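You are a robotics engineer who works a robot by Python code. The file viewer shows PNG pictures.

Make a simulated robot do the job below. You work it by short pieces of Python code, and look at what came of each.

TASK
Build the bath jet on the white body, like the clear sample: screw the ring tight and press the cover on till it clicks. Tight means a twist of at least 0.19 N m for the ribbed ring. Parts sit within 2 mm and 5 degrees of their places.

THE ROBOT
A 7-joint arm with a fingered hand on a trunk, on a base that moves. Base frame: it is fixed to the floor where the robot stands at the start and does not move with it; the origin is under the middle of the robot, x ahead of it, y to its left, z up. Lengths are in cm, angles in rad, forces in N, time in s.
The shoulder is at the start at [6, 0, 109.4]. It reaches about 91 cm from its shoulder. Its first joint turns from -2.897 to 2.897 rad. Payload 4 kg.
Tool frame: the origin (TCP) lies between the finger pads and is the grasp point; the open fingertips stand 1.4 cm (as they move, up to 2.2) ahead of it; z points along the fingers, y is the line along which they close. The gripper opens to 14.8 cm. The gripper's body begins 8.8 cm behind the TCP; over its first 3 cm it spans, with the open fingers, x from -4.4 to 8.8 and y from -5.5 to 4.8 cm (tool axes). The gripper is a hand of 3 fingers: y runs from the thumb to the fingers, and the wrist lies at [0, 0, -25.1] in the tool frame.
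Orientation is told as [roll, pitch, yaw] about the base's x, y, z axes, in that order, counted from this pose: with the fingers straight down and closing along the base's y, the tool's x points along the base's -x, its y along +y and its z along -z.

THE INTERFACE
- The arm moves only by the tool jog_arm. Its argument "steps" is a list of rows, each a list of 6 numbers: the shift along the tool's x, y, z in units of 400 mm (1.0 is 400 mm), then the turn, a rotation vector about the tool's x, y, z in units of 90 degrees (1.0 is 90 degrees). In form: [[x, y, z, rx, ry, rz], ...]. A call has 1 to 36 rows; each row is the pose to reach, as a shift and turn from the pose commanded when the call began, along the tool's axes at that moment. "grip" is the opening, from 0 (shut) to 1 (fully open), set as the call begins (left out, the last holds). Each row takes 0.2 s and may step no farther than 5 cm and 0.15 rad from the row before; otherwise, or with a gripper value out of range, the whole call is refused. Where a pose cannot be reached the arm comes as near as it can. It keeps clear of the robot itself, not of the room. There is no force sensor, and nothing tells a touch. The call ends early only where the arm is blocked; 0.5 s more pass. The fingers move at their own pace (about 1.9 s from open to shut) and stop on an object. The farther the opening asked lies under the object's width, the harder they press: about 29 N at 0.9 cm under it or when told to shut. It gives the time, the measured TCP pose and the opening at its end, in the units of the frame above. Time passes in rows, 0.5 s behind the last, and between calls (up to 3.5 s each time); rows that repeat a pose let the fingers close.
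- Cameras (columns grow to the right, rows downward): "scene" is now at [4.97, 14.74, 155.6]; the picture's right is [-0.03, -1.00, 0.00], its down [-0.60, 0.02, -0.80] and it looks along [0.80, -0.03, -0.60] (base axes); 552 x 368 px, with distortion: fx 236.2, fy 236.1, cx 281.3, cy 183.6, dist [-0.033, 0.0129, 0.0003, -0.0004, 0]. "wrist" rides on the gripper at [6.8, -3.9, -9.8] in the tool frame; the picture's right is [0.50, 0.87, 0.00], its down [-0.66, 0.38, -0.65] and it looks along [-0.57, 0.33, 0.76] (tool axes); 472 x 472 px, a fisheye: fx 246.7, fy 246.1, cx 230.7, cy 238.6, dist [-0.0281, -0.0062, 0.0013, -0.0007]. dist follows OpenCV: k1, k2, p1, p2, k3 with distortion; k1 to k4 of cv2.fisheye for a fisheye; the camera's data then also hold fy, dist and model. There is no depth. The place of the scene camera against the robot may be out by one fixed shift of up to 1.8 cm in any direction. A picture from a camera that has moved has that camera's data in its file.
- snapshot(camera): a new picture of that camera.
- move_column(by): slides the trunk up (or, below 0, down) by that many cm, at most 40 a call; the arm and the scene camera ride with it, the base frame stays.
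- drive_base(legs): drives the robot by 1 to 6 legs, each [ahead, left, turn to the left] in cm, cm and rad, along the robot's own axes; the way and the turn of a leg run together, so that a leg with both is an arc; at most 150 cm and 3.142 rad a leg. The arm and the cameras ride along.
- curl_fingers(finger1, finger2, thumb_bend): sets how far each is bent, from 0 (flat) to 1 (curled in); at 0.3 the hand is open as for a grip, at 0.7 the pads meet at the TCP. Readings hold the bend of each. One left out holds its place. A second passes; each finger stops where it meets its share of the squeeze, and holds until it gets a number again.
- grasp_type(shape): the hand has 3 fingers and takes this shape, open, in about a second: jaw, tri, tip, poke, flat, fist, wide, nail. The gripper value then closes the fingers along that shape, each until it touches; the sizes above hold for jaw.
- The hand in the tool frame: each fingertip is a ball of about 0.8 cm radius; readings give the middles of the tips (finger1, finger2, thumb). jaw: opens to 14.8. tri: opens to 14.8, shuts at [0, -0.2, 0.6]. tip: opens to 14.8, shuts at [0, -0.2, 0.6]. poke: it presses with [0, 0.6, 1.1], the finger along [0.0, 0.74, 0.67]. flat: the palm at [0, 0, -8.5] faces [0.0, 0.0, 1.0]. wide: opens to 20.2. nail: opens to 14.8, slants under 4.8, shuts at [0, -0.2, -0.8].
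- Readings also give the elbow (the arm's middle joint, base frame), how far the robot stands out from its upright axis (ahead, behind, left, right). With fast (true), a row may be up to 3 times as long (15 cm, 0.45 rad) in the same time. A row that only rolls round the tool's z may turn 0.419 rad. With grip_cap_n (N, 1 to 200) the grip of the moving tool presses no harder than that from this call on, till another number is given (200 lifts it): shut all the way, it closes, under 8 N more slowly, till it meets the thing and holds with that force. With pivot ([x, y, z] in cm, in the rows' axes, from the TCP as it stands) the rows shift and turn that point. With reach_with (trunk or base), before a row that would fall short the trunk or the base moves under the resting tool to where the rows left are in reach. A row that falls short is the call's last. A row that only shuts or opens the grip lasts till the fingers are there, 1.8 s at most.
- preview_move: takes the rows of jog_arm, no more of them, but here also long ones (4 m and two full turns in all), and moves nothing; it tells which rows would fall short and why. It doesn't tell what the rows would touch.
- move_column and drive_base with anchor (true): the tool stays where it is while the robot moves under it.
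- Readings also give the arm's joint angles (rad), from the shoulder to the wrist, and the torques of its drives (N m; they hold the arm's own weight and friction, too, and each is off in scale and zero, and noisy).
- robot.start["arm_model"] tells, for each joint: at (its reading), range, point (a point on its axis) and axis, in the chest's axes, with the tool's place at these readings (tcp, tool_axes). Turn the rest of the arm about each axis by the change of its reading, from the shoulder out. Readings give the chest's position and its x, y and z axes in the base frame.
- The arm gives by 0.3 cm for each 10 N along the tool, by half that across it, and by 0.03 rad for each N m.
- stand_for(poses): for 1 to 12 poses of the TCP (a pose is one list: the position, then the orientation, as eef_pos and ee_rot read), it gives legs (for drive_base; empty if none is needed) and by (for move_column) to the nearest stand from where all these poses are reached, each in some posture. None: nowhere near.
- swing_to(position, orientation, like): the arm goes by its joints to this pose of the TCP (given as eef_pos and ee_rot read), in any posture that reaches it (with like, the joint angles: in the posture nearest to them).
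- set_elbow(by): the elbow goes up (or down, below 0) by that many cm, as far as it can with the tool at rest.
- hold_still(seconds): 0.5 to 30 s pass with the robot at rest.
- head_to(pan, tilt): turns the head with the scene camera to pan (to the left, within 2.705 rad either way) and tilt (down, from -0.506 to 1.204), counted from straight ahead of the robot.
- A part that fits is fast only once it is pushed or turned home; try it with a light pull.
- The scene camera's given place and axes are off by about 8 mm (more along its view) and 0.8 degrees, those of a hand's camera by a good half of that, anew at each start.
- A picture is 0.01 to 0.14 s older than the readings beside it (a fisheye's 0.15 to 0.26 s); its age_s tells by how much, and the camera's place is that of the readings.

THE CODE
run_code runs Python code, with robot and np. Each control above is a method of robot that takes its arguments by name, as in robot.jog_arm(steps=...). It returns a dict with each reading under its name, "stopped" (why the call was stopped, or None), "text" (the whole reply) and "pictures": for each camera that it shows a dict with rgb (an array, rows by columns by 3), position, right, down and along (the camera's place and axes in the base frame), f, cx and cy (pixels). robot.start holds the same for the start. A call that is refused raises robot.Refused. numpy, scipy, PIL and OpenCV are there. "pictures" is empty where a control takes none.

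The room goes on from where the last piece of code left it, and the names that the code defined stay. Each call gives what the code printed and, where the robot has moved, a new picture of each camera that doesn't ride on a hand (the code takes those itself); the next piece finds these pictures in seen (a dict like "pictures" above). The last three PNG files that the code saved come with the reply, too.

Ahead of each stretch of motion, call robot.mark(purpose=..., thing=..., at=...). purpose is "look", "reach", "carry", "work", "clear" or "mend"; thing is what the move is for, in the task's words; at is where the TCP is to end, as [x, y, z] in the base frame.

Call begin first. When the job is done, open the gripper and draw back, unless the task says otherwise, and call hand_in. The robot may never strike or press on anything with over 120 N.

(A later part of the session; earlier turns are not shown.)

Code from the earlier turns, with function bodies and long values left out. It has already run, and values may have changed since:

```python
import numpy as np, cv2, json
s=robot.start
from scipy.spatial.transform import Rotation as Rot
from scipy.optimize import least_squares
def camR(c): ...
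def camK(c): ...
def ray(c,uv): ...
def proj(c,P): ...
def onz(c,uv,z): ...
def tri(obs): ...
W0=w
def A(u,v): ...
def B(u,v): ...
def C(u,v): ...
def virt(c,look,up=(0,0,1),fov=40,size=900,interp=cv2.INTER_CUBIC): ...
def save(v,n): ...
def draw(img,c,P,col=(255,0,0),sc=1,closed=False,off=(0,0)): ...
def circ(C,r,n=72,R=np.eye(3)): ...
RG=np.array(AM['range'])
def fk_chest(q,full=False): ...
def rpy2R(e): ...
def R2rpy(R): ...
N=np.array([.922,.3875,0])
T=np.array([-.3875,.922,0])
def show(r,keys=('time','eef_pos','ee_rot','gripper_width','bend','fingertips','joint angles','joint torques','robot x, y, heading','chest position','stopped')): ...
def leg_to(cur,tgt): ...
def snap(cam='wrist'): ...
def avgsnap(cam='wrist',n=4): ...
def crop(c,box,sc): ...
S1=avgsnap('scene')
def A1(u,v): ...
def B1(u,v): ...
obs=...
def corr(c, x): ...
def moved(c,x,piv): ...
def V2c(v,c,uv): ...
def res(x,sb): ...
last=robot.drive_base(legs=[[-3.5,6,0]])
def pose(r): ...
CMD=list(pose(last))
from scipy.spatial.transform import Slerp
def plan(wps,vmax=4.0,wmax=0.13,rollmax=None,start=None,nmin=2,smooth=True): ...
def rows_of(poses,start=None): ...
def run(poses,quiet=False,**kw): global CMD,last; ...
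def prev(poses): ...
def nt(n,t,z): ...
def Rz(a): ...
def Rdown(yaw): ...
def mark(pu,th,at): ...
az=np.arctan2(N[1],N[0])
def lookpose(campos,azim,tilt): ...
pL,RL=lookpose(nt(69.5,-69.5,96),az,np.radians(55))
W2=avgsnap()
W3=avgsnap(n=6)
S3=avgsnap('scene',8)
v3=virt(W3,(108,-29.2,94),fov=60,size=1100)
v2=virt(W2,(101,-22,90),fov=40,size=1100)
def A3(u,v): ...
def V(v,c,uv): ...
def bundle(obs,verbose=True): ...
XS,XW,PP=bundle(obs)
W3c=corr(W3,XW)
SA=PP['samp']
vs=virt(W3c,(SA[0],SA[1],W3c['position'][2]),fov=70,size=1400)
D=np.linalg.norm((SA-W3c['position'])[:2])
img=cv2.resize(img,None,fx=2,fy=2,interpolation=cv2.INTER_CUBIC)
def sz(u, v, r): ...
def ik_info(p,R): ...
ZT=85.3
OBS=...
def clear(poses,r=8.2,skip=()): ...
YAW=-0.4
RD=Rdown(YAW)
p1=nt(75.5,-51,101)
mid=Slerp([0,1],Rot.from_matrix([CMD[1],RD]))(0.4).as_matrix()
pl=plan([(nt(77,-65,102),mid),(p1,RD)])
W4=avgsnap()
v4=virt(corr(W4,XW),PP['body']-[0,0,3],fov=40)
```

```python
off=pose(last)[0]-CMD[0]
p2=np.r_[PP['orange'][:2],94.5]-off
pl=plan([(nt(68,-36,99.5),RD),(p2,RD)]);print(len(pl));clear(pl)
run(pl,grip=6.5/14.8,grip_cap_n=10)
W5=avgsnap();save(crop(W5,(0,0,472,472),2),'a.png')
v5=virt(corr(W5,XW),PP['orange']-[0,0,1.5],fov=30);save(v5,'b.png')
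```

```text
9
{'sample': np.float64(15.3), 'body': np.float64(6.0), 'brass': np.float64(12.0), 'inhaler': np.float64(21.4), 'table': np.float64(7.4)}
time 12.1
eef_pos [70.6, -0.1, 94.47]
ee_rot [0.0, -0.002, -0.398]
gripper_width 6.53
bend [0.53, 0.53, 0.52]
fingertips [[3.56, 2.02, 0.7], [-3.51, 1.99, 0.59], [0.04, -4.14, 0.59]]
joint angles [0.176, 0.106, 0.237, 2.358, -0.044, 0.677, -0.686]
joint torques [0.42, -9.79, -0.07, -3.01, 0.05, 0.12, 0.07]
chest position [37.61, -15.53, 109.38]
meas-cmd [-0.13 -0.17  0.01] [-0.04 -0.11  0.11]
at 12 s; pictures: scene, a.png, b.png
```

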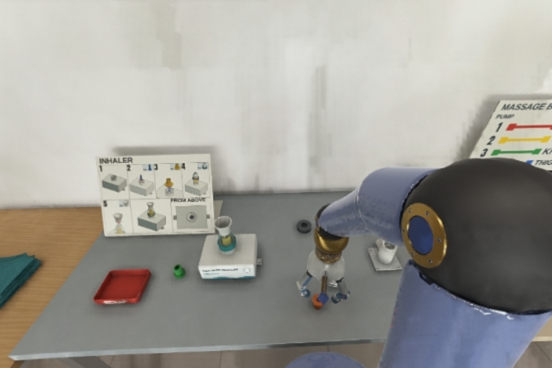

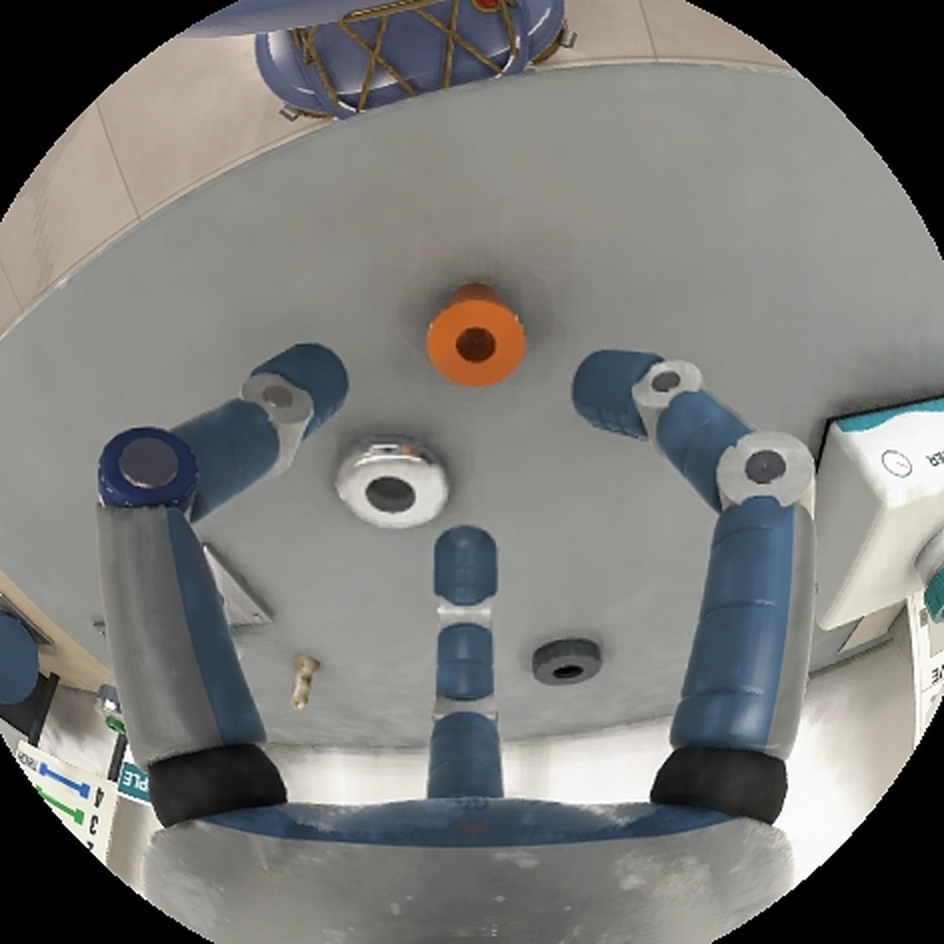

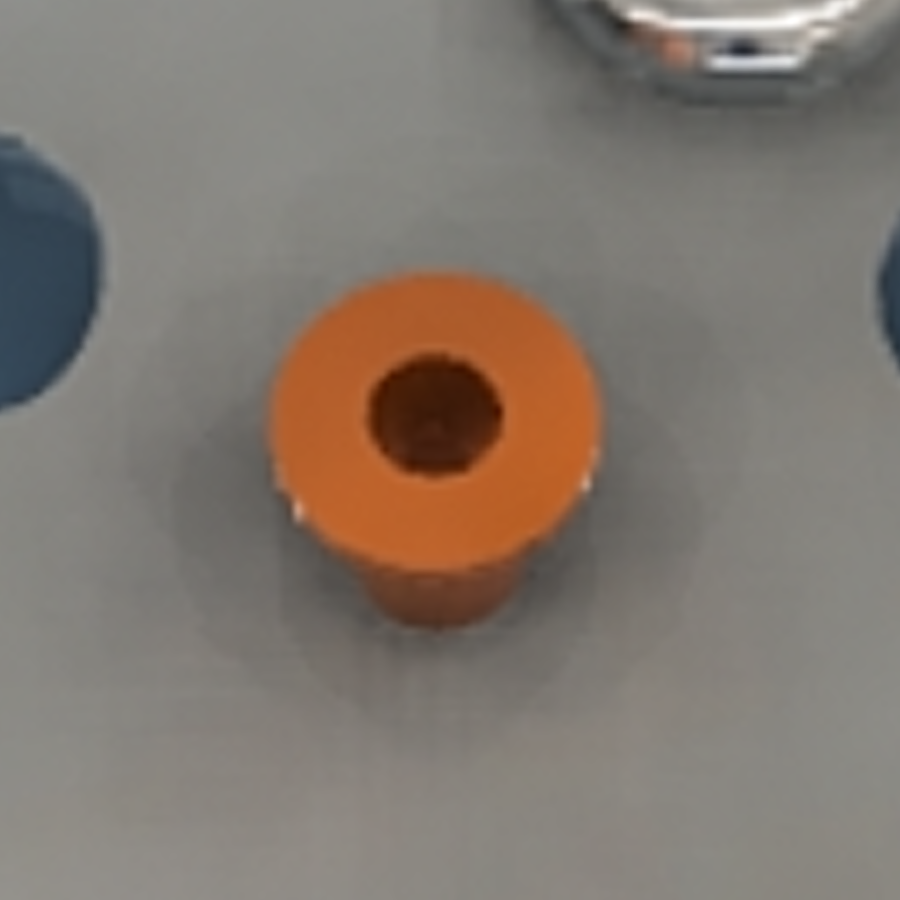

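```python
def ballout(c,Cc,r):
    a=Cc-c['position'];d=np.linalg.norm(a);a/=d
    u=np.cross(a,[0.3,0.2,1]);u/=np.linalg.norm(u);w_=np.cross(a,u)
    return circ(Cc-a*r*r/d,r*np.sqrt(1-r*r/d/d),R=np.array([u,w_,a]).T)
def tipsw(r):
    p_,R=pose(r);return p_+np.array(r['fingertips'])@R.T
L5=last
c=corr(W5,XW);img=crop(W5,(110,120,360,330),5)
for t_ in tipsw(L5): draw(img,c,ballout(c,t_,.8),sc=5,off=(110,120))
save(img,'a.png')
v5=virt(W5,(92,0,86),fov=70,size=1200);save(v5,'b.png')
v4b=virt(W4,(96,-18,88),fov=90,size=1400);save(v4b,'c.png')
pm,Rm=pose(L5);print(Rm.T@(W5['position']-pm),np.round(Rm.T@camR(W5),4))
```

```text
[ 6.83 -4.11 -9.7 ] [[ 0.5  -0.65 -0.57]
 [ 0.87  0.38  0.33]
 [ 0.   -0.65  0.76]]
at 12 s; pictures: a.png, b.png, c.png
```

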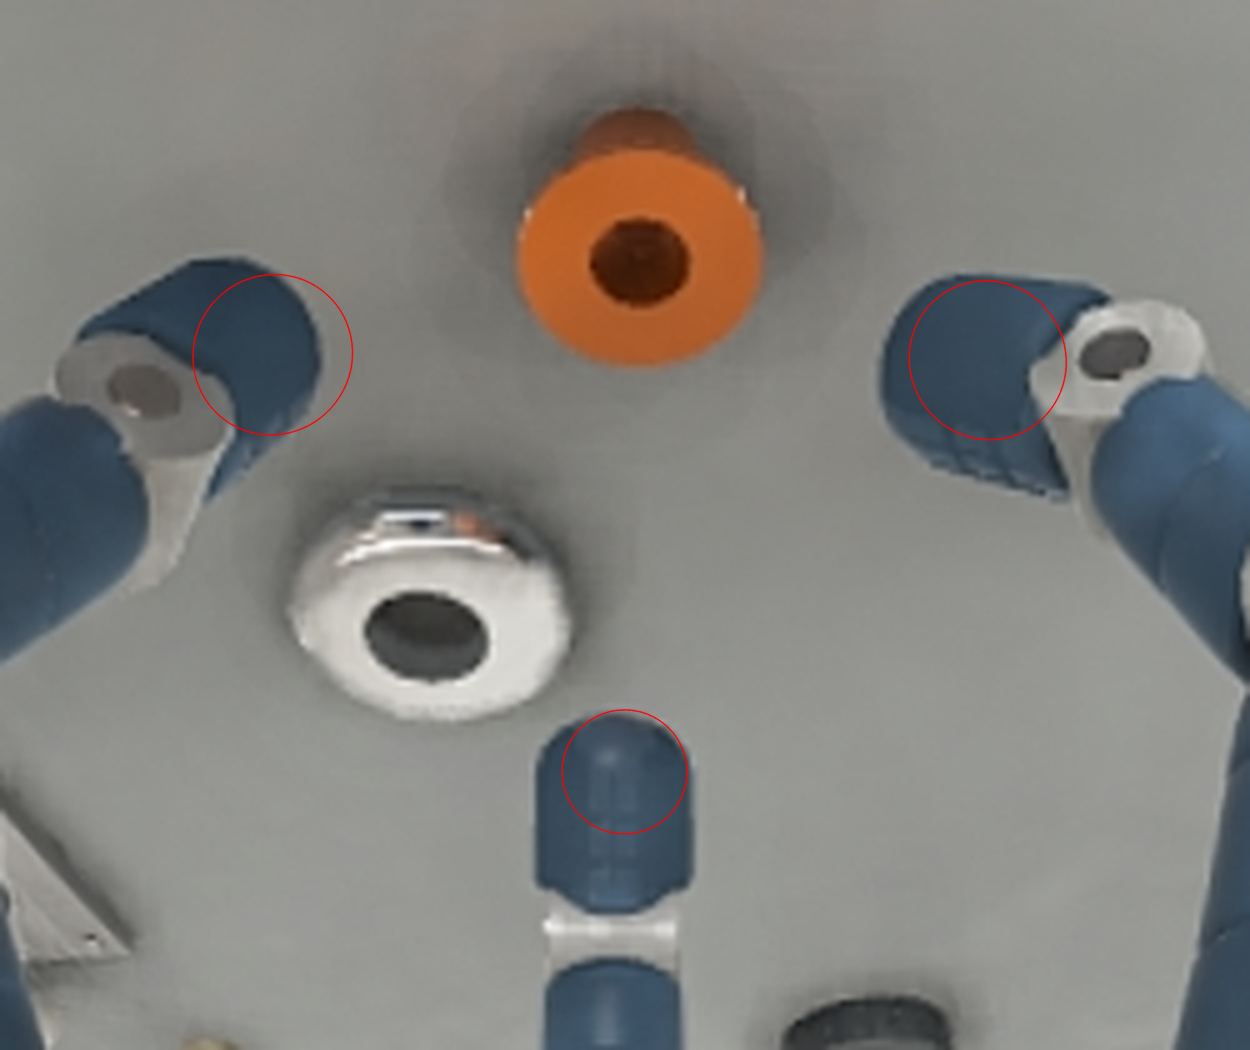

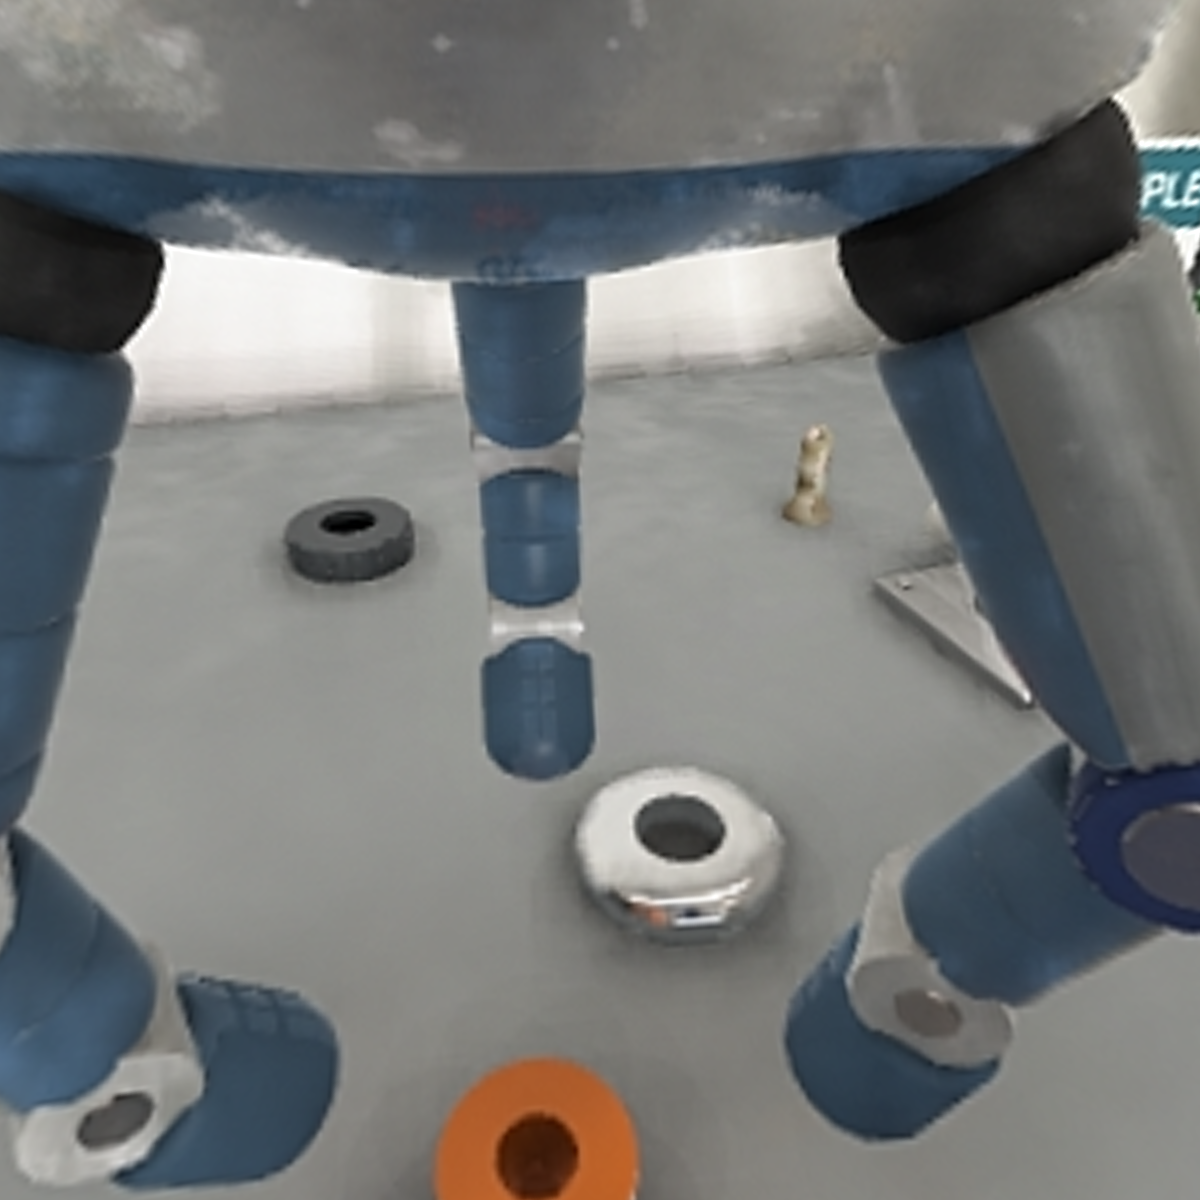

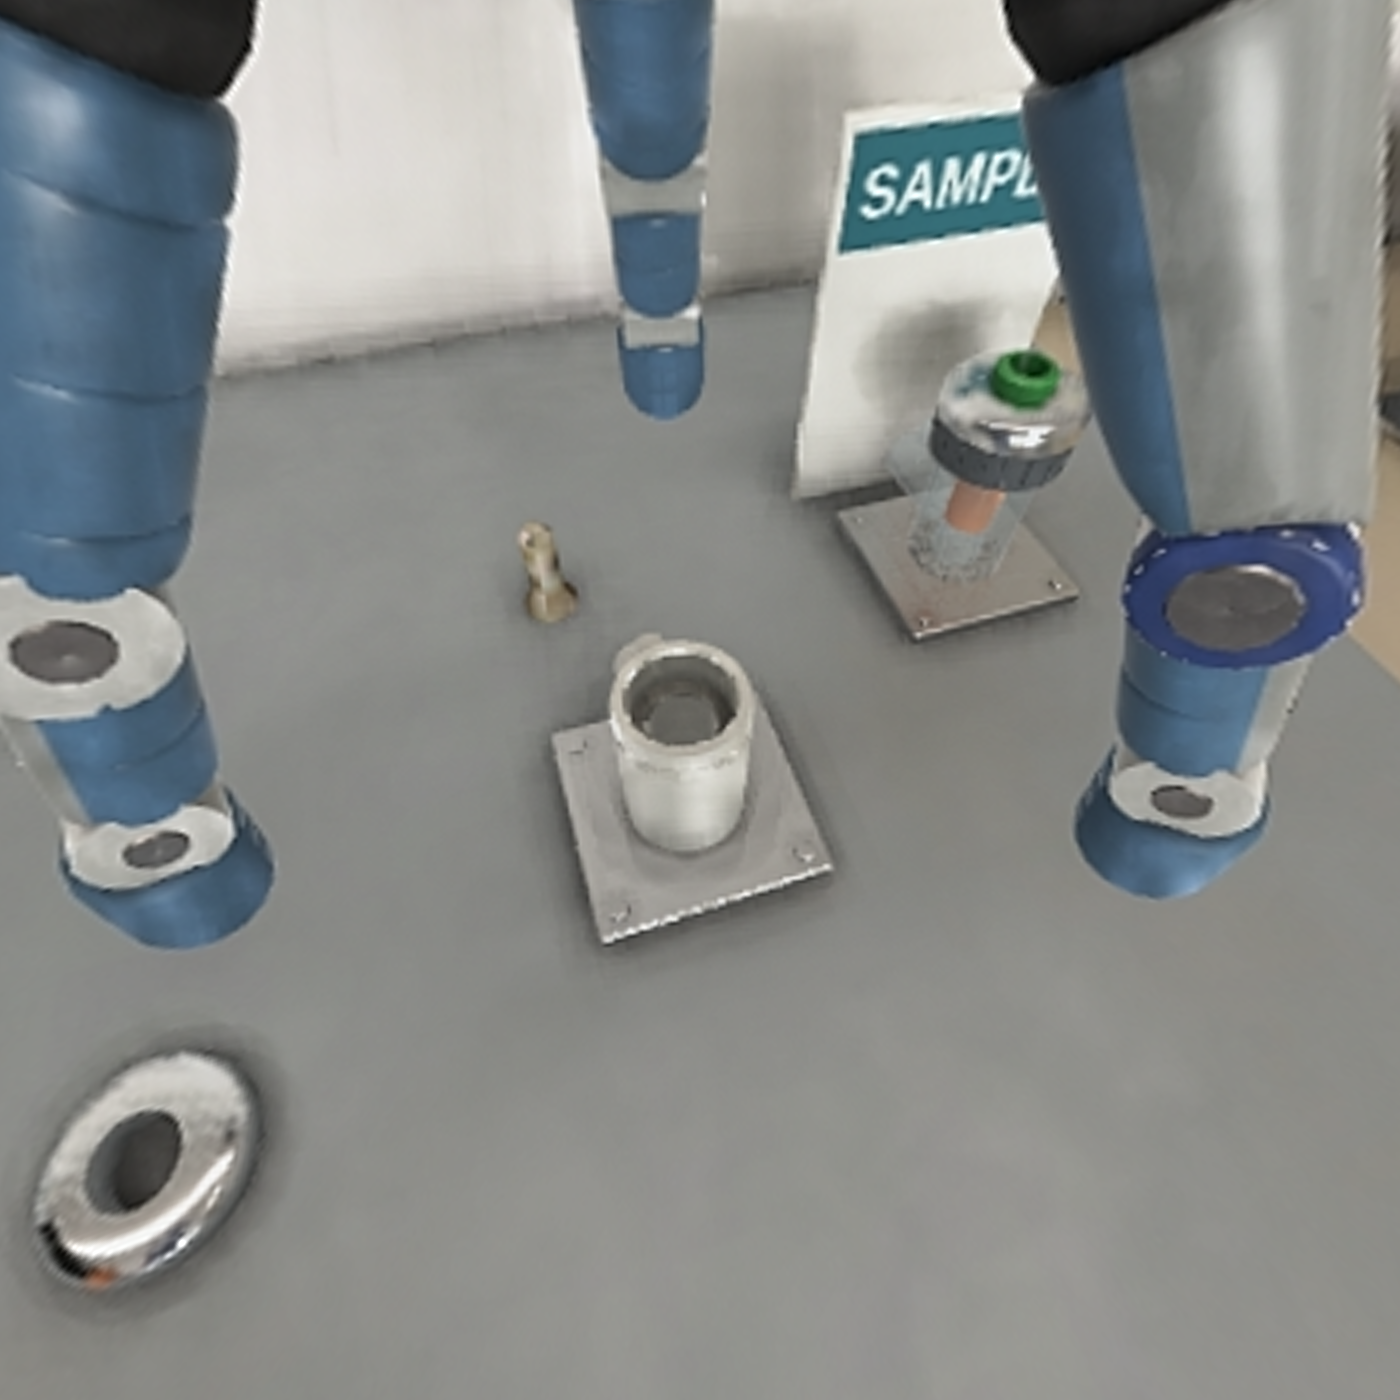

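```python
def incam(W,p_,R): return R.T@(W['position']-p_)
print('cam in commanded tool',incam(W3,pL,RL),incam(W4,p1,RD),incam(W5,p2,RD))
print('repeat',[snap()['position'] for i in range(2)])
def refine(c,Cc,r,arcs=((0,360),),w=3,pol=0,ch=None,step=5,R=np.eye(3)):
    """edge points near a projected circle; pol>0: brighter outside"""
    g=c['rgb'].astype(np.float32);g=g.mean(2) if ch is None else g@np.array(ch,np.float32)
    out=[]
    for a0,a1 in arcs:
        for a in np.radians(np.arange(a0,a1,step)):
            e=lambda a,rr:proj(c,np.array(Cc)+R@np.array([rr*np.cos(a),rr*np.sin(a),0]))
            u=e(a,r);t=e(a+.01,r)-e(a-.01,r);t/=np.linalg.norm(t);n=np.array([t[1],-t[0]])
            if n@(e(a,r*1.05)-u)<0:n=-n
            ss=np.arange(-w-1,w+1.01,.25)
            X=(u+ss[:,None,None]*n+np.arange(-1,1.1,.5)[None,:,None]*t).astype(np.float32)
            pr=cv2.remap(g,X[...,0],X[...,1],cv2.INTER_CUBIC).mean(1)
            d=pr[4:]-pr[:-4];sd=ss[2:-2];d=d*pol if pol else abs(d)
            k=np.argmax(d)
            if d[k]<4 or k<2 or k>len(d)-3: continue
            lo,hi=max(0,k-3),min(len(d),k+4);ww=np.maximum(0,d[lo:hi]-.4*d[k])
            out.append(u+n*(ww@sd[lo:hi])/ww.sum())
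    return np.array(out)
def fitcirc(views,C0,r0,fixz=None,fixr=None):
    """views: (corrected camera, edge points)"""
    def res(x):
        z=x[2] if fixz is None else fixz;r=x[3] if fixr is None else fixr;o=[]
        for c,E in views:
            Q=onz(c,E,z);o.append((np.linalg.norm(Q[:,:2]-x[:2],axis=1)-r)/np.linalg.norm(Q-c['position'],axis=1)*c['f'])
        return np.r_[np.concatenate(o),(x[2]-C0[2])*1e-3,(x[3]-r0)*1e-3]
    o=least_squares(res,np.r_[C0,r0],loss='soft_l1',f_scale=.4);x=o.x.copy()
    if fixz is not None:x[2]=fixz
    if fixr is not None:x[3]=fixr
    return x,np.sqrt(np.mean(o.fun**2))
def centre_px(c,C0,r0,**kw):
    x=np.r_[C0,r0]
    for i in range(3):
        E=refine(c,x[:3],x[3],**kw);x,e=fitcirc([(c,E)],x[:3],x[3],fixz=C0[2])
    return tuple(proj(c,x[:3])),x,e,E
def start_at(c,uv,z): return onz(c,uv,z)
W4c,W5c=corr(W4,XW),corr(W5,XW)
for nm,c,cc,uv,z,r_ in [('orange',W5,W5c,C(476,345),88.9,.7),('cover',W5,W5c,C(391,494),86.6,1.3),('cover',W4,W4c,C(768,194),86.6,1.3),('body',W4,W4c,C(462,414),93,1.8)]:
    u,x,e,E=centre_px(cc,start_at(cc,uv,z),r_,pol=1);print(nm,u,x,e,len(E));obs[nm].append((c,u))
obs['ring']+=[V(v5,W5,(347,521))];obs['brass']+=[V(v5,W5,(820,430)),V(v4b,W4,(535,534))]
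obs['plateFL']+=[V(v4b,W4,(603,938)),V(v5,W5,(1029,698))];obs['plateFR']+=[V(v4b,W4,(832,867))]
obs['plateBL']=[V(v4b,W4,(551,733)),V(v5,W5,(875,580)),V(v2,W2,(219,726)),(S3,A3(578,442))]
obs['sampFL']+=[V(v4b,W4,(915,636))];obs['sampBL']+=[V(v4b,W4,(837,513))];obs['signBL']+=[V(v4b,W4,(793,498))]
obs['sampFR']=[V(v4b,W4,(1077,593)),V(v3,W3,(864,1086)),(S1,A1(1093,443))]
obs['tealBL']+=[V(v4b,W4,(839,253))];obs['samp']+=[V(v4b,W4,(1028,365))]
obs['tealTL']=[V(v4b,W4,(856,133)),V(v3,W3,(388,233)),(S3,A3(871,58))]
XS,XW,PP=bundle(obs)
```

```text
cam in commanded tool [ 6.7  -4.16 -9.99] [ 7.11 -4.45 -9.73] [ 6.9  -4.32 -9.7 ]
repeat [array([ 62.69,  -1.23, 104.16]), array([ 62.69,  -1.23, 104.16])]
orange (np.float64(237.53557740842066), np.float64(172.15189953835943)) [69.96 -0.07 88.9   0.67] 0.16914357363079172 72
cover (np.float64(194.77268021611087), np.float64(247.25427844993354)) [79.68 -2.93 86.6   1.24] 0.16258832919026864 72
cover (np.float64(384.60966184934193), np.float64(96.80042668884758)) [80.1  -3.29 86.6   1.25] 0.08913007127853323 72
body (np.float64(230.5648181776709), np.float64(206.76018348352034)) [ 92.93 -17.89  93.     1.71] 0.5198125896912038 72
cost 53.25496401697412 scene [ 1.03  1.73 -0.9 ] [0.04 0.53 0.68] wrist [ 0.24  0.05 -0.3 ] [-0.61 -0.3  -0.36] sd [0.19 0.17 0.16] [0.19 0.18 0.23]
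ring [98.14 12.26 86.79] 95.2 -26.7 [0.28 0.22 0.31]
cover [80.04 -2.62 86.44] 72.8 -33.4 [0.19 0.2  0.23]
orange [69.97  0.26 89.  ] 64.6 -26.9 [0.2  0.2  0.29]
body [ 93.18 -17.62  93.04] 79.1 -52.4 [0.2  0.19 0.25]
brass [103.63 -10.17  89.83] 91.6 -49.5 [0.2  0.2  0.22]
green [64.85 44.71 89.11] 77.1 16.1 [0.34 0.38 0.55]
samp [108.05 -29.93  95.85] 88.0 -69.5 [0.2  0.19 0.18]
plateFL [ 87.51 -15.26  85.94] 74.8 -48.0 [0.18 0.2  0.23]
plateFR [ 90.76 -23.4   86.06] 74.6 -56.7 [0.2  0.2  0.27]
sampFL [102.19 -27.63  86.06] 83.5 -65.1 [0.19 0.19 0.2 ]
sampBL [110.42 -24.25  86.05] 92.4 -65.1 [0.24 0.2  0.23]
signBL [112.05 -22.04  85.39] 94.8 -63.7 [0.24 0.2  0.23]
tabFR [ 83.25 -56.85  85.59] 54.7 -84.7 [0.31 0.38 0.46]
plateBR [ 99.04 -20.11  85.98] 83.5 -56.9 [0.19 0.22 0.22]
screwBR [ 97.96 -19.56  86.06] 82.7 -56.0 [0.19 0.22 0.22]
tealTR [116.18 -32.69 101.96] 94.5 -75.2 [0.27 0.2  0.18]
tealBR [116.35 -32.71  98.04] 94.6 -75.2 [0.28 0.2  0.18]
tealBL [111.92 -22.39  97.92] 94.5 -64.0 [0.21 0.19 0.19]
plateBL [ 95.78 -11.79  85.84] 83.7 -48.0 [0.2  0.2  0.24]
sampFR [105.58 -35.72  86.09] 83.5 -73.8 [0.25 0.2  0.22]
tealTL [111.94 -22.31 101.84] 94.6 -63.9 [0.22 0.2  0.18]
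at 12 s; pictures: none, as the robot has not moved
```

```python
W5c=corr(W5,XW)
OR=(1,0,-1)
u,xo,e,E=centre_px(W5c,PP['orange'],1.7,pol=-1,ch=OR,arcs=((-90,110),));print(xo,e)
u,xo,e,E=centre_px(W5c,PP['orange'],.67,pol=1);print(xo,e)
def goto(p_,R=None,via=(),**kw):
    """move so that the measured TCP ends at p_"""
    off=pose(last)[0]-CMD[0]
    pk={k:kw.pop(k) for k in ('vmax','wmax','nmin') if k in kw}
    R=CMD[1] if R is None else R
    return run(plan([(np.array(a)-off,b if b is not None else R) for a,b in via]+[(np.array(p_)-off,R)],**pk),**kw)
goto([xo[0],xo[1],89.45],vmax=2,grip=5.2/14.8)
W6=avgsnap();L6=last
def tipview(W,L,box=(140,150,330,310),sc=6,circs=()):
    c=corr(W,XW);img=crop(W,box,sc)
    for t_ in tipsw(L): draw(img,c,ballout(c,t_,.8),sc=sc,off=box[:2])
    for x_ in circs: draw(img,c,circ(x_[:3],x_[3]),(0,255,0),sc=sc,off=box[:2])
    return img
W6c=corr(W6,XW)
u,x6,e,E=centre_px(W6c,xo[:3],.67,pol=1,w=5);print(x6,e)
save(tipview(W6,L6,circs=[x6]),'a.png');save(crop(W6,(0,0,472,472),2),'b.png')
E5=centre_px(W5c,xo[:3],.67,pol=1)[3]
print(fitcirc([(W5c,E5),(W6c,E)],xo[:3],.67), tipsw(L6).mean(0))
```

```text
[69.93  0.25 89.    1.68] 0.09379358423217282
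[69.93  0.25 89.    0.68] 0.16736531598869747
time 13.5
eef_pos [70.1, 0.38, 89.5]
ee_rot [0.002, -0.002, -0.398]
gripper_width 5.01
bend [0.56, 0.56, 0.56]
fingertips [[3.01, 1.61, 0.65], [-2.99, 1.67, 0.63], [0.05, -3.39, 0.61]]
joint angles [0.134, 0.241, 0.223, 2.407, -0.11, 0.501, -0.599]
joint torques [-0.34, -10.39, 0.21, -2.33, -0.07, -0.07, 0.07]
chest position [37.6, -15.52, 109.38]
meas-cmd [ 0.04 -0.04  0.06] [ 0.06 -0.15  0.11]
[69.93  0.25 89.    0.67] 0.0
(array([69.72,  0.22, 89.43,  0.66]), np.float64(0.16738561878870595)) [70.07  0.36 88.87]
at 13 s; pictures: scene, a.png, b.png
```

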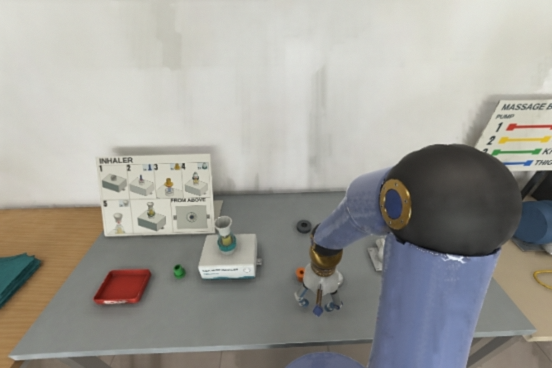

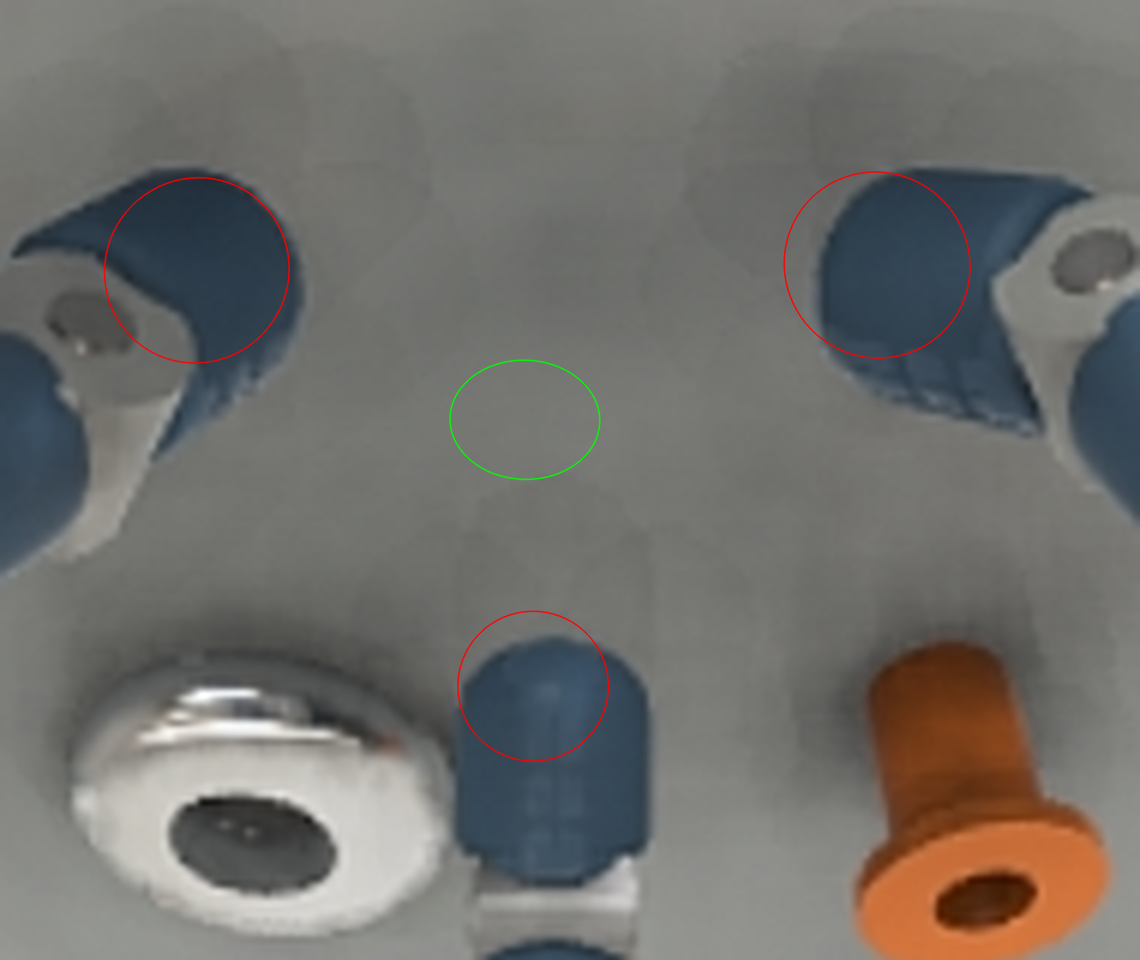

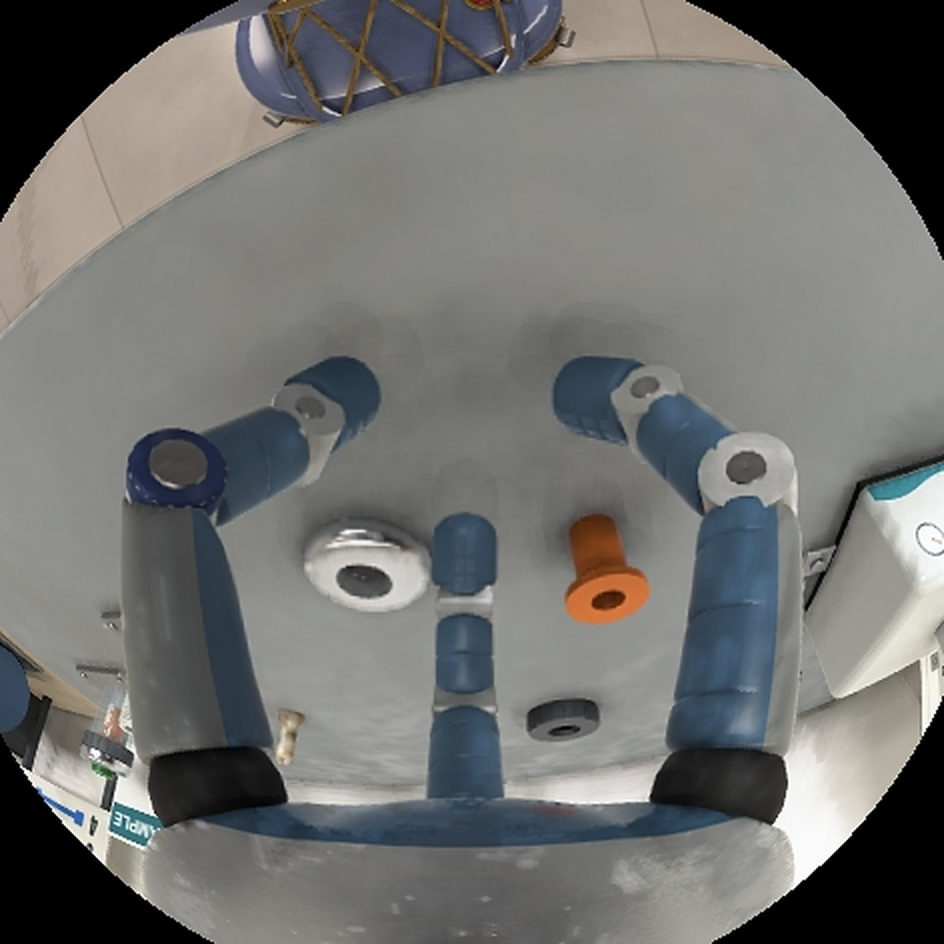

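```python
S6=avgsnap('scene');S6c=corr(S6,XS)
W6b=avgsnap();print('still?',np.abs(W6b['rgb'].astype(float)-W6['rgb']).mean())
u,xo,e,E=centre_px(W6c,onz(W6c,C(608,599),89),.67,pol=1);print('orange',xo,e,xo[:3]@N,xo[:3]@T)
u,xc,e,E=centre_px(W6c,onz(W6c,C(364,581),86.44),1.25,pol=1);print('cover',xc,e,PP['cover'])
print('ring',onz(W6c,C(564,730),86.8),PP['ring'])
v=virt(W6c,xo[:3]-[0,0,1.8],fov=25);img=v['rgb'].copy()
draw(img,v,circ(xo[:3],1.68),(0,255,0));draw(img,v,circ(xo[:3]-[0,0,.4],1.68),(0,255,0));draw(img,v,circ(xo[:3]-[0,0,3.75],1.1),(0,255,0));save(img,'a.png')
img=crop(S6,(150,200,420,350),4)
for n in ('orange','ring','cover','green','brass'): draw(img,S6c,circ(PP[n],1.7),(0,255,0),sc=4,off=(150,200))
draw(img,S6c,circ(xo[:3],1.7),(255,0,0),sc=4,off=(150,200));save(img,'b.png')
```

```text
still? 3.164455257110026
orange [76.86  7.12 89.    0.68] 0.17015303346532473 73.61818727559401 -23.22008956119273
cover [80.38 -2.73 86.44  1.3 ] 0.23387213918206468 [80.04 -2.62 86.44]
ring [98.69 12.31 86.8 ] [98.14 12.26 86.79]
at 13 s; pictures: a.png, b.png
```

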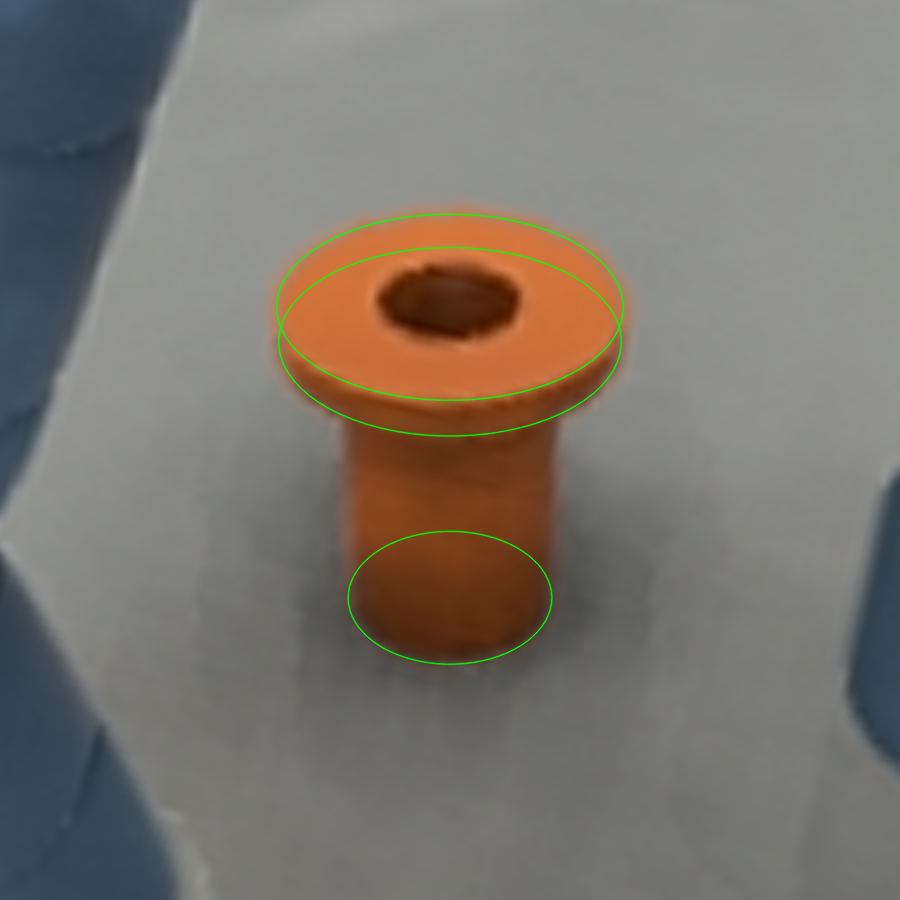

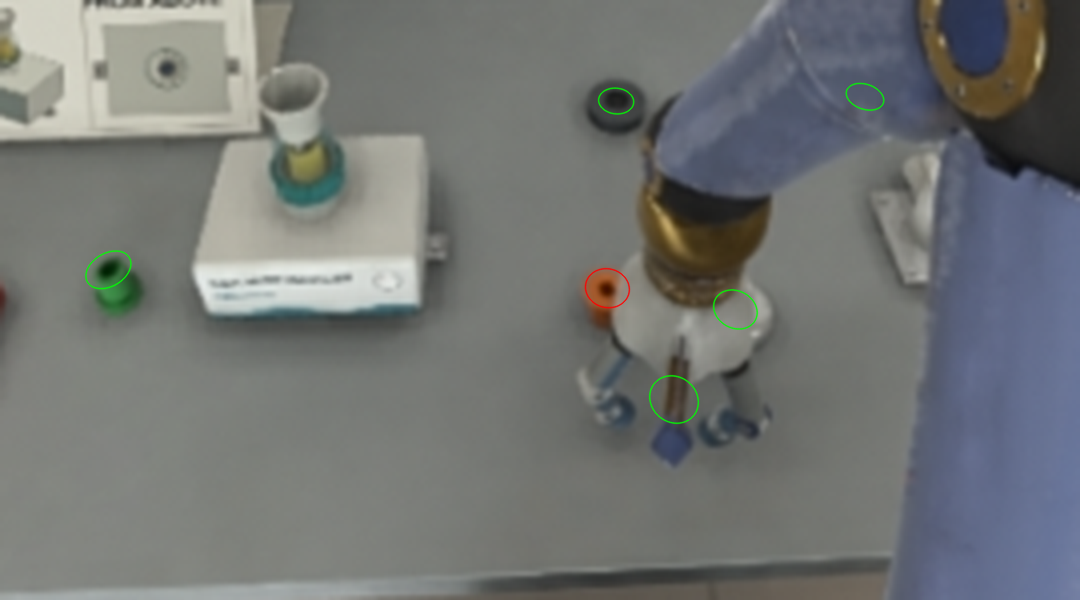

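```python
np.set_printoptions(precision=3)
pm,Rm=pose(L6);print(incam(W6,pm,Rm),incam(W6b,pm,Rm),W6['position'],W6b['position']);print(Rm.T@camR(W6));print(pose(s)[1].T@camR(W0),incam(W0,*pose(s)))
pm,Rm=pose(L5);print(Rm.T@camR(W5))
# forward kinematics against the readings
for L,W in ((s,W0),(L5,W5),(L6,W6)):
    pc,Rc=fk_chest(L['joint angles']);Ac=np.array(L['chest axes']).T
    pf=np.array(L['chest position'])+Ac@pc;print('fk-eef',pf-L['eef_pos'],'cam in fk',incam(W,pf,Ac@Rc))
save(crop(W6b,(150,160,320,310),7),'a.png')
```

```text
[ 6.868 -4.059 -9.812] [ 6.868 -4.059 -9.812] [62.17 -0.71 99.29] [62.17 -0.71 99.29]
[[ 0.501 -0.656 -0.565]
 [ 0.865  0.379  0.327]
 [-0.    -0.652  0.758]]
[[ 0.499 -0.657 -0.565]
 [ 0.867  0.377  0.327]
 [-0.002 -0.653  0.757]] [ 6.918 -4.066 -9.703]
[[ 0.501 -0.654 -0.567]
 [ 0.866  0.38   0.327]
 [ 0.001 -0.654  0.756]]
fk-eef [-0.049  0.119  0.156] cam in fk [ 6.878 -4.184 -9.541]
fk-eef [ 0.001 -0.104  0.124] cam in fk [ 6.853 -3.993 -9.603]
fk-eef [-0.078 -0.025  0.061] cam in fk [ 6.817 -4.022 -9.737]
at 13 s; pictures: a.png
```

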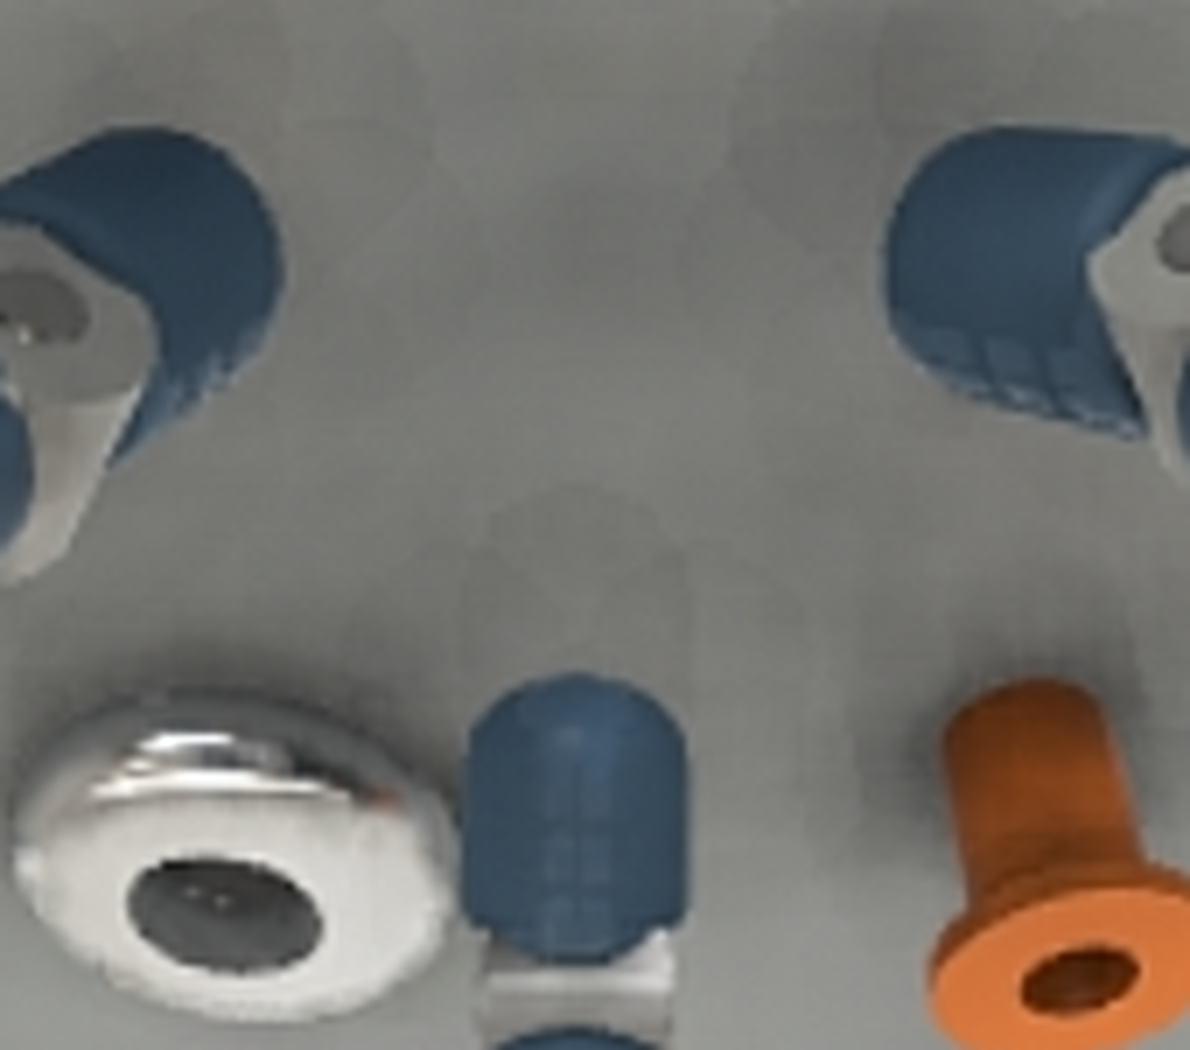

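```python
np.set_printoptions(precision=2)
RCT=np.mean([pose(L)[1].T@camR(W) for L,W in ((s,W0),(L5,W5),(L6,W6))],0)
a_=np.radians(40.8);h_=np.array([-np.sqrt(3)/2,.5,0]);z_=np.array([0,0,1.])
RCT=np.array([[.5,np.sqrt(3)/2,0],h_*np.cos(a_)-z_*np.sin(a_),h_*np.sin(a_)+z_*np.cos(a_)]).T;print(np.round(RCT,4).tolist())
PCT=np.array([6.84,-3.95,-9.78])
def toolpose(W):
    R=camR(W)@RCT.T;R=Rot.from_matrix(R).as_matrix();return W['position']-R@PCT,R
def toolcam(W,X=None):
    d=dict(W);d['position']=PCT.copy();d['right'],d['down'],d['along']=RCT.T
    return corr(d,XW if X is None else X)
def tipview(W,L,box=(140,150,330,310),sc=6,circs=()):
    c=corr(W,XW);img=crop(W,box,sc);ct=toolcam(W)
    for t_ in np.array(L['fingertips']): draw(img,ct,ballout(ct,t_,.8),sc=sc,off=box[:2])
    for x_ in circs: draw(img,c,circ(x_[:3],x_[3]),(0,255,0),sc=sc,off=box[:2])
    return img
# ball middles as seen (pixels), from the overlays
TIPOBS=[]
def px(u,v,sc,off): return ((u+.5)/sc-.5+off[0],(v+.5)/sc-.5+off[1])
for t_,uv in zip(L5['fingertips'],[(960,357),(614,775),(241,345)]): TIPOBS.append((np.array(t_),px(*uv,5,(110,120))))
for t_,uv in zip(L6['fingertips'],[(911,266),(553,711),(211,270)]): TIPOBS.append((np.array(t_),px(*uv,6,(140,150))))
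obs['cover'].append((W6,centre_px(W6c,xc[:3],1.27,pol=1)[0]));obs['ring'].append((W6,C(564,730)))
def bundle(obs,verbose=True):
    names=list(obs);P0=np.array([tri(obs[n])[0] for n in names])
    cams=[]
    for n in names:
        for c,uv in obs[n]:
            if not any(c is d for d in cams): cams.append(c)
    nc=len(cams);ci={id(c):i for i,c in enumerate(cams)}
    by=[[] for c in cams]
    for i,n in enumerate(names):
        for c,uv in obs[n]: by[ci[id(c)]].append((i,uv))
    TP=np.array([a for a,b in TIPOBS]);TU=np.array([b for a,b in TIPOBS])
    def res(x):
        r=[];P=x[12+6*nc:].reshape(-1,3)
        for j,c in enumerate(cams):
            cc=corr(c,(x[:6] if c['model']!='fisheye' else x[6:12])+x[12+6*j:18+6*j])
            r.append(((proj(cc,P[[a for a,b in by[j]]])-np.array([b for a,b in by[j]]))/0.5).ravel())
        e=x[12:12+6*nc].reshape(-1,6)/np.array([.07]*3+[.002]*3)
        tr=((proj(toolcam(W0,x[6:12]),TP)-TU)/np.array([1.3,2.0])).ravel()
        return np.r_[np.concatenate(r),x[:3]/1.2,x[3:6]/.014,x[6:9]/.3,x[9:12]/.007,e.ravel(),tr]
    o=least_squares(res,np.r_[np.zeros(12+6*nc),P0.ravel()],loss='soft_l1',x_scale='jac');x=o.x
    cov=np.linalg.inv(o.jac.T@o.jac);sd=np.sqrt(np.diag(cov))
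    P=dict(zip(names,x[12+6*nc:].reshape(-1,3)))
    print('cost',o.cost,'scene',x[:3],np.degrees(x[3:6]),'wrist',x[6:9],np.degrees(x[9:12]),'sd',sd[6:9],np.degrees(sd[9:12]))
    print('tips',(proj(toolcam(W0,x[6:12]),TP)-TU).round(1).tolist())
    print('per picture',[(x[12+6*j:15+6*j].round(2).tolist()) for j,c in enumerate(cams) if c['model']=='fisheye'])
    if verbose:
        for i,n in enumerate(names):
            if verbose is True or n in verbose: print(n,P[n],sd[12+6*nc+3*i:15+6*nc+3*i])
    return x[:6],x[6:12],P
KEY=('ring','cover','orange','body','green','plateFL','plateBL','signBL','samp')
XS,XW,PP=bundle(obs,KEY)
W6c=corr(W6,XW)
u,xo,e,E=centre_px(W6c,onz(W6c,C(608,599),PP['orange'][2]),.67,pol=1);print('orange',xo,e)
print(toolpose(W6)[0],L6['eef_pos'],CMD[0])
save(tipview(W6,L6),'a.png')
```

```text
[[0.5, -0.6556, -0.5659], [0.866, 0.3785, 0.3267], [0.0, -0.6534, 0.757]]
cost 60.793807362648636 scene [ 1.28  1.92 -0.7 ] [0.07 0.51 0.51] wrist [ 0.01 -0.08 -0.11] [-0.53 -0.36 -0.52] sd [0.06 0.07 0.12] [0.17 0.16 0.2 ]
tips [[1.2, -0.9], [-1.2, -2.1], [3.0, 0.9], [-1.2, 0.8], [-0.7, -2.4], [-0.4, 0.6]]
per picture [[0.02, -0.0, -0.03], [-0.02, -0.04, 0.01], [-0.01, 0.12, 0.01], [0.03, -0.04, 0.01], [-0.05, 0.25, -0.03], [-0.02, -0.01, 0.03], [0.09, -0.02, -0.04]]
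ring [98.31 12.05 86.56] [0.24 0.14 0.23]
cover [80.21 -2.88 86.27] [0.14 0.08 0.15]
orange [70.15  0.   88.73] [0.15 0.08 0.22]
body [ 93.36 -17.82  92.88] [0.17 0.09 0.19]
green [64.98 44.51 88.69] [0.29 0.35 0.5 ]
samp [108.24 -30.09  95.73] [0.18 0.11 0.1 ]
plateFL [ 87.68 -15.5   85.81] [0.14 0.09 0.16]
signBL [112.26 -22.23  85.24] [0.22 0.13 0.16]
plateBL [ 95.94 -12.02  85.69] [0.17 0.1  0.18]
orange [76.91  6.9  88.73  0.68] 0.1684498921037524
[70.02  0.3  89.52] [70.1, 0.38, 89.5] [70.06  0.42 89.44]
at 13 s; pictures: a.png
```

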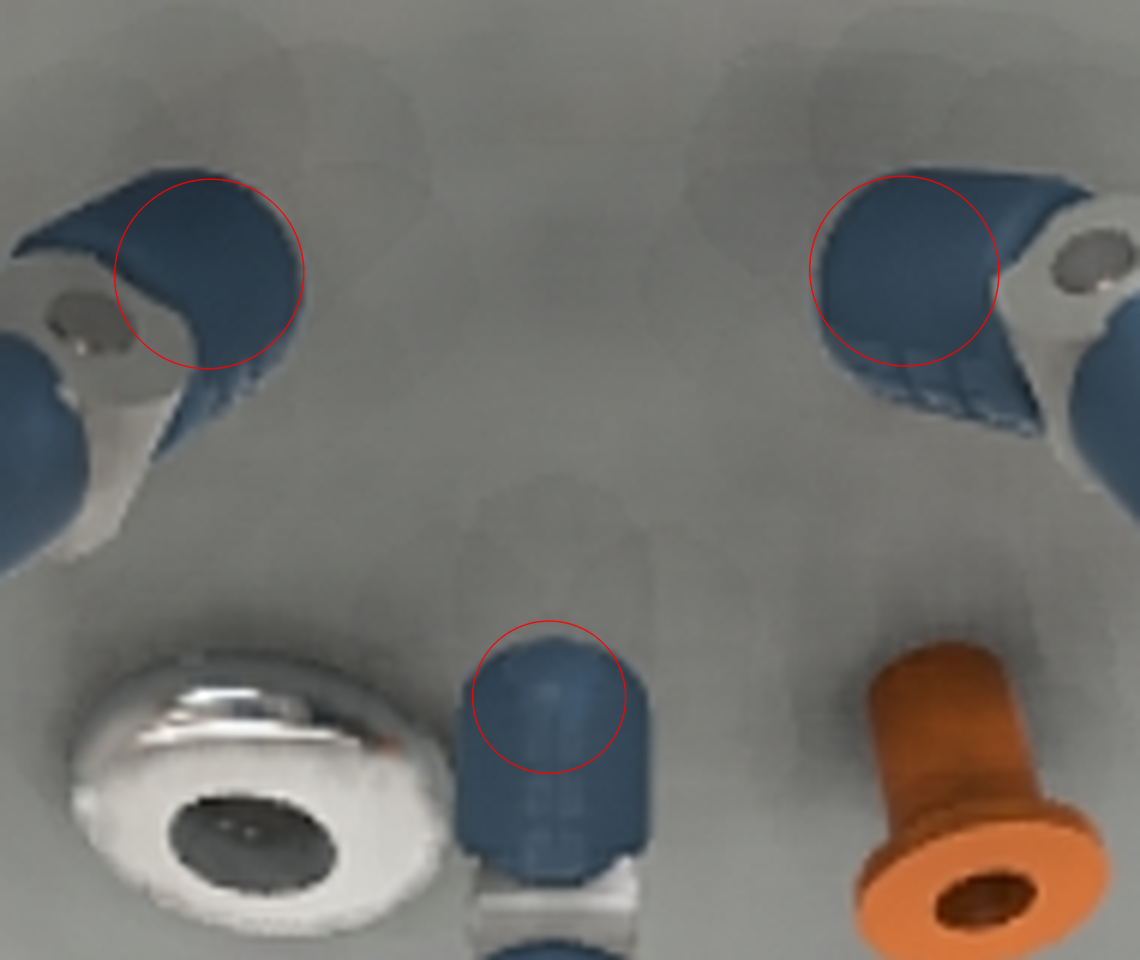

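```python
OFF=toolpose(W6)[0]-CMD[0]
def goto(p_,R=None,via=(),**kw):
    pk={k:kw.pop(k) for k in ('vmax','wmax','nmin') if k in kw}
    R=CMD[1] if R is None else R
    return run(plan([(np.array(a)-OFF,b if b is not None else R) for a,b in via]+[(np.array(p_)-OFF,R)],**pk),**kw)
mark('mend','orange insert',[xo[0],xo[1],89.2])
goto([xo[0],xo[1],92.0],via=[([70.8,1.0,92.0],None),([74,4.0,93],None)],vmax=2.5)
W7=avgsnap();L7=last;W7c=corr(W7,XW);print(toolpose(W7)[0],toolpose(W7)[0]-CMD[0])
u,x7,e,E7=centre_px(W7c,xo[:3],.67,pol=1,w=5);print(x7,e,len(E7))
E6=centre_px(W6c,xo[:3],.67,pol=1)[3]
print(fitcirc([(W6c,E6),(W7c,E7)],xo[:3],.67))
save(tipview(W7,L7,box=(140,120,330,310),circs=[x7]),'a.png')
```

```text
time 15.2
eef_pos [76.89, 6.76, 92.13]
ee_rot [-0.002, -0.001, -0.398]
gripper_width 5.02
bend [0.56, 0.56, 0.56]
fingertips [[3.01, 1.61, 0.65], [-2.99, 1.67, 0.63], [0.05, -3.39, 0.61]]
joint angles [0.059, 0.377, 0.234, 2.068, -0.133, 0.71, -0.52]
joint torques [0.63, -14.47, 0.74, -3.0, 0.08, -0.02, 0.02]
chest position [37.61, -15.52, 109.38]
meas-cmd [-0.05 -0.25  0.21] [-0.13 -0.01  0.11]
[76.97  6.74 92.01] [ 0.03 -0.27  0.09]
[77.08  6.98 88.73  0.69] 0.1726513414436861 72
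(array([77.18,  7.01, 88.54,  0.7 ]), np.float64(0.27091224337664704))
at 15 s; pictures: scene, a.png
```

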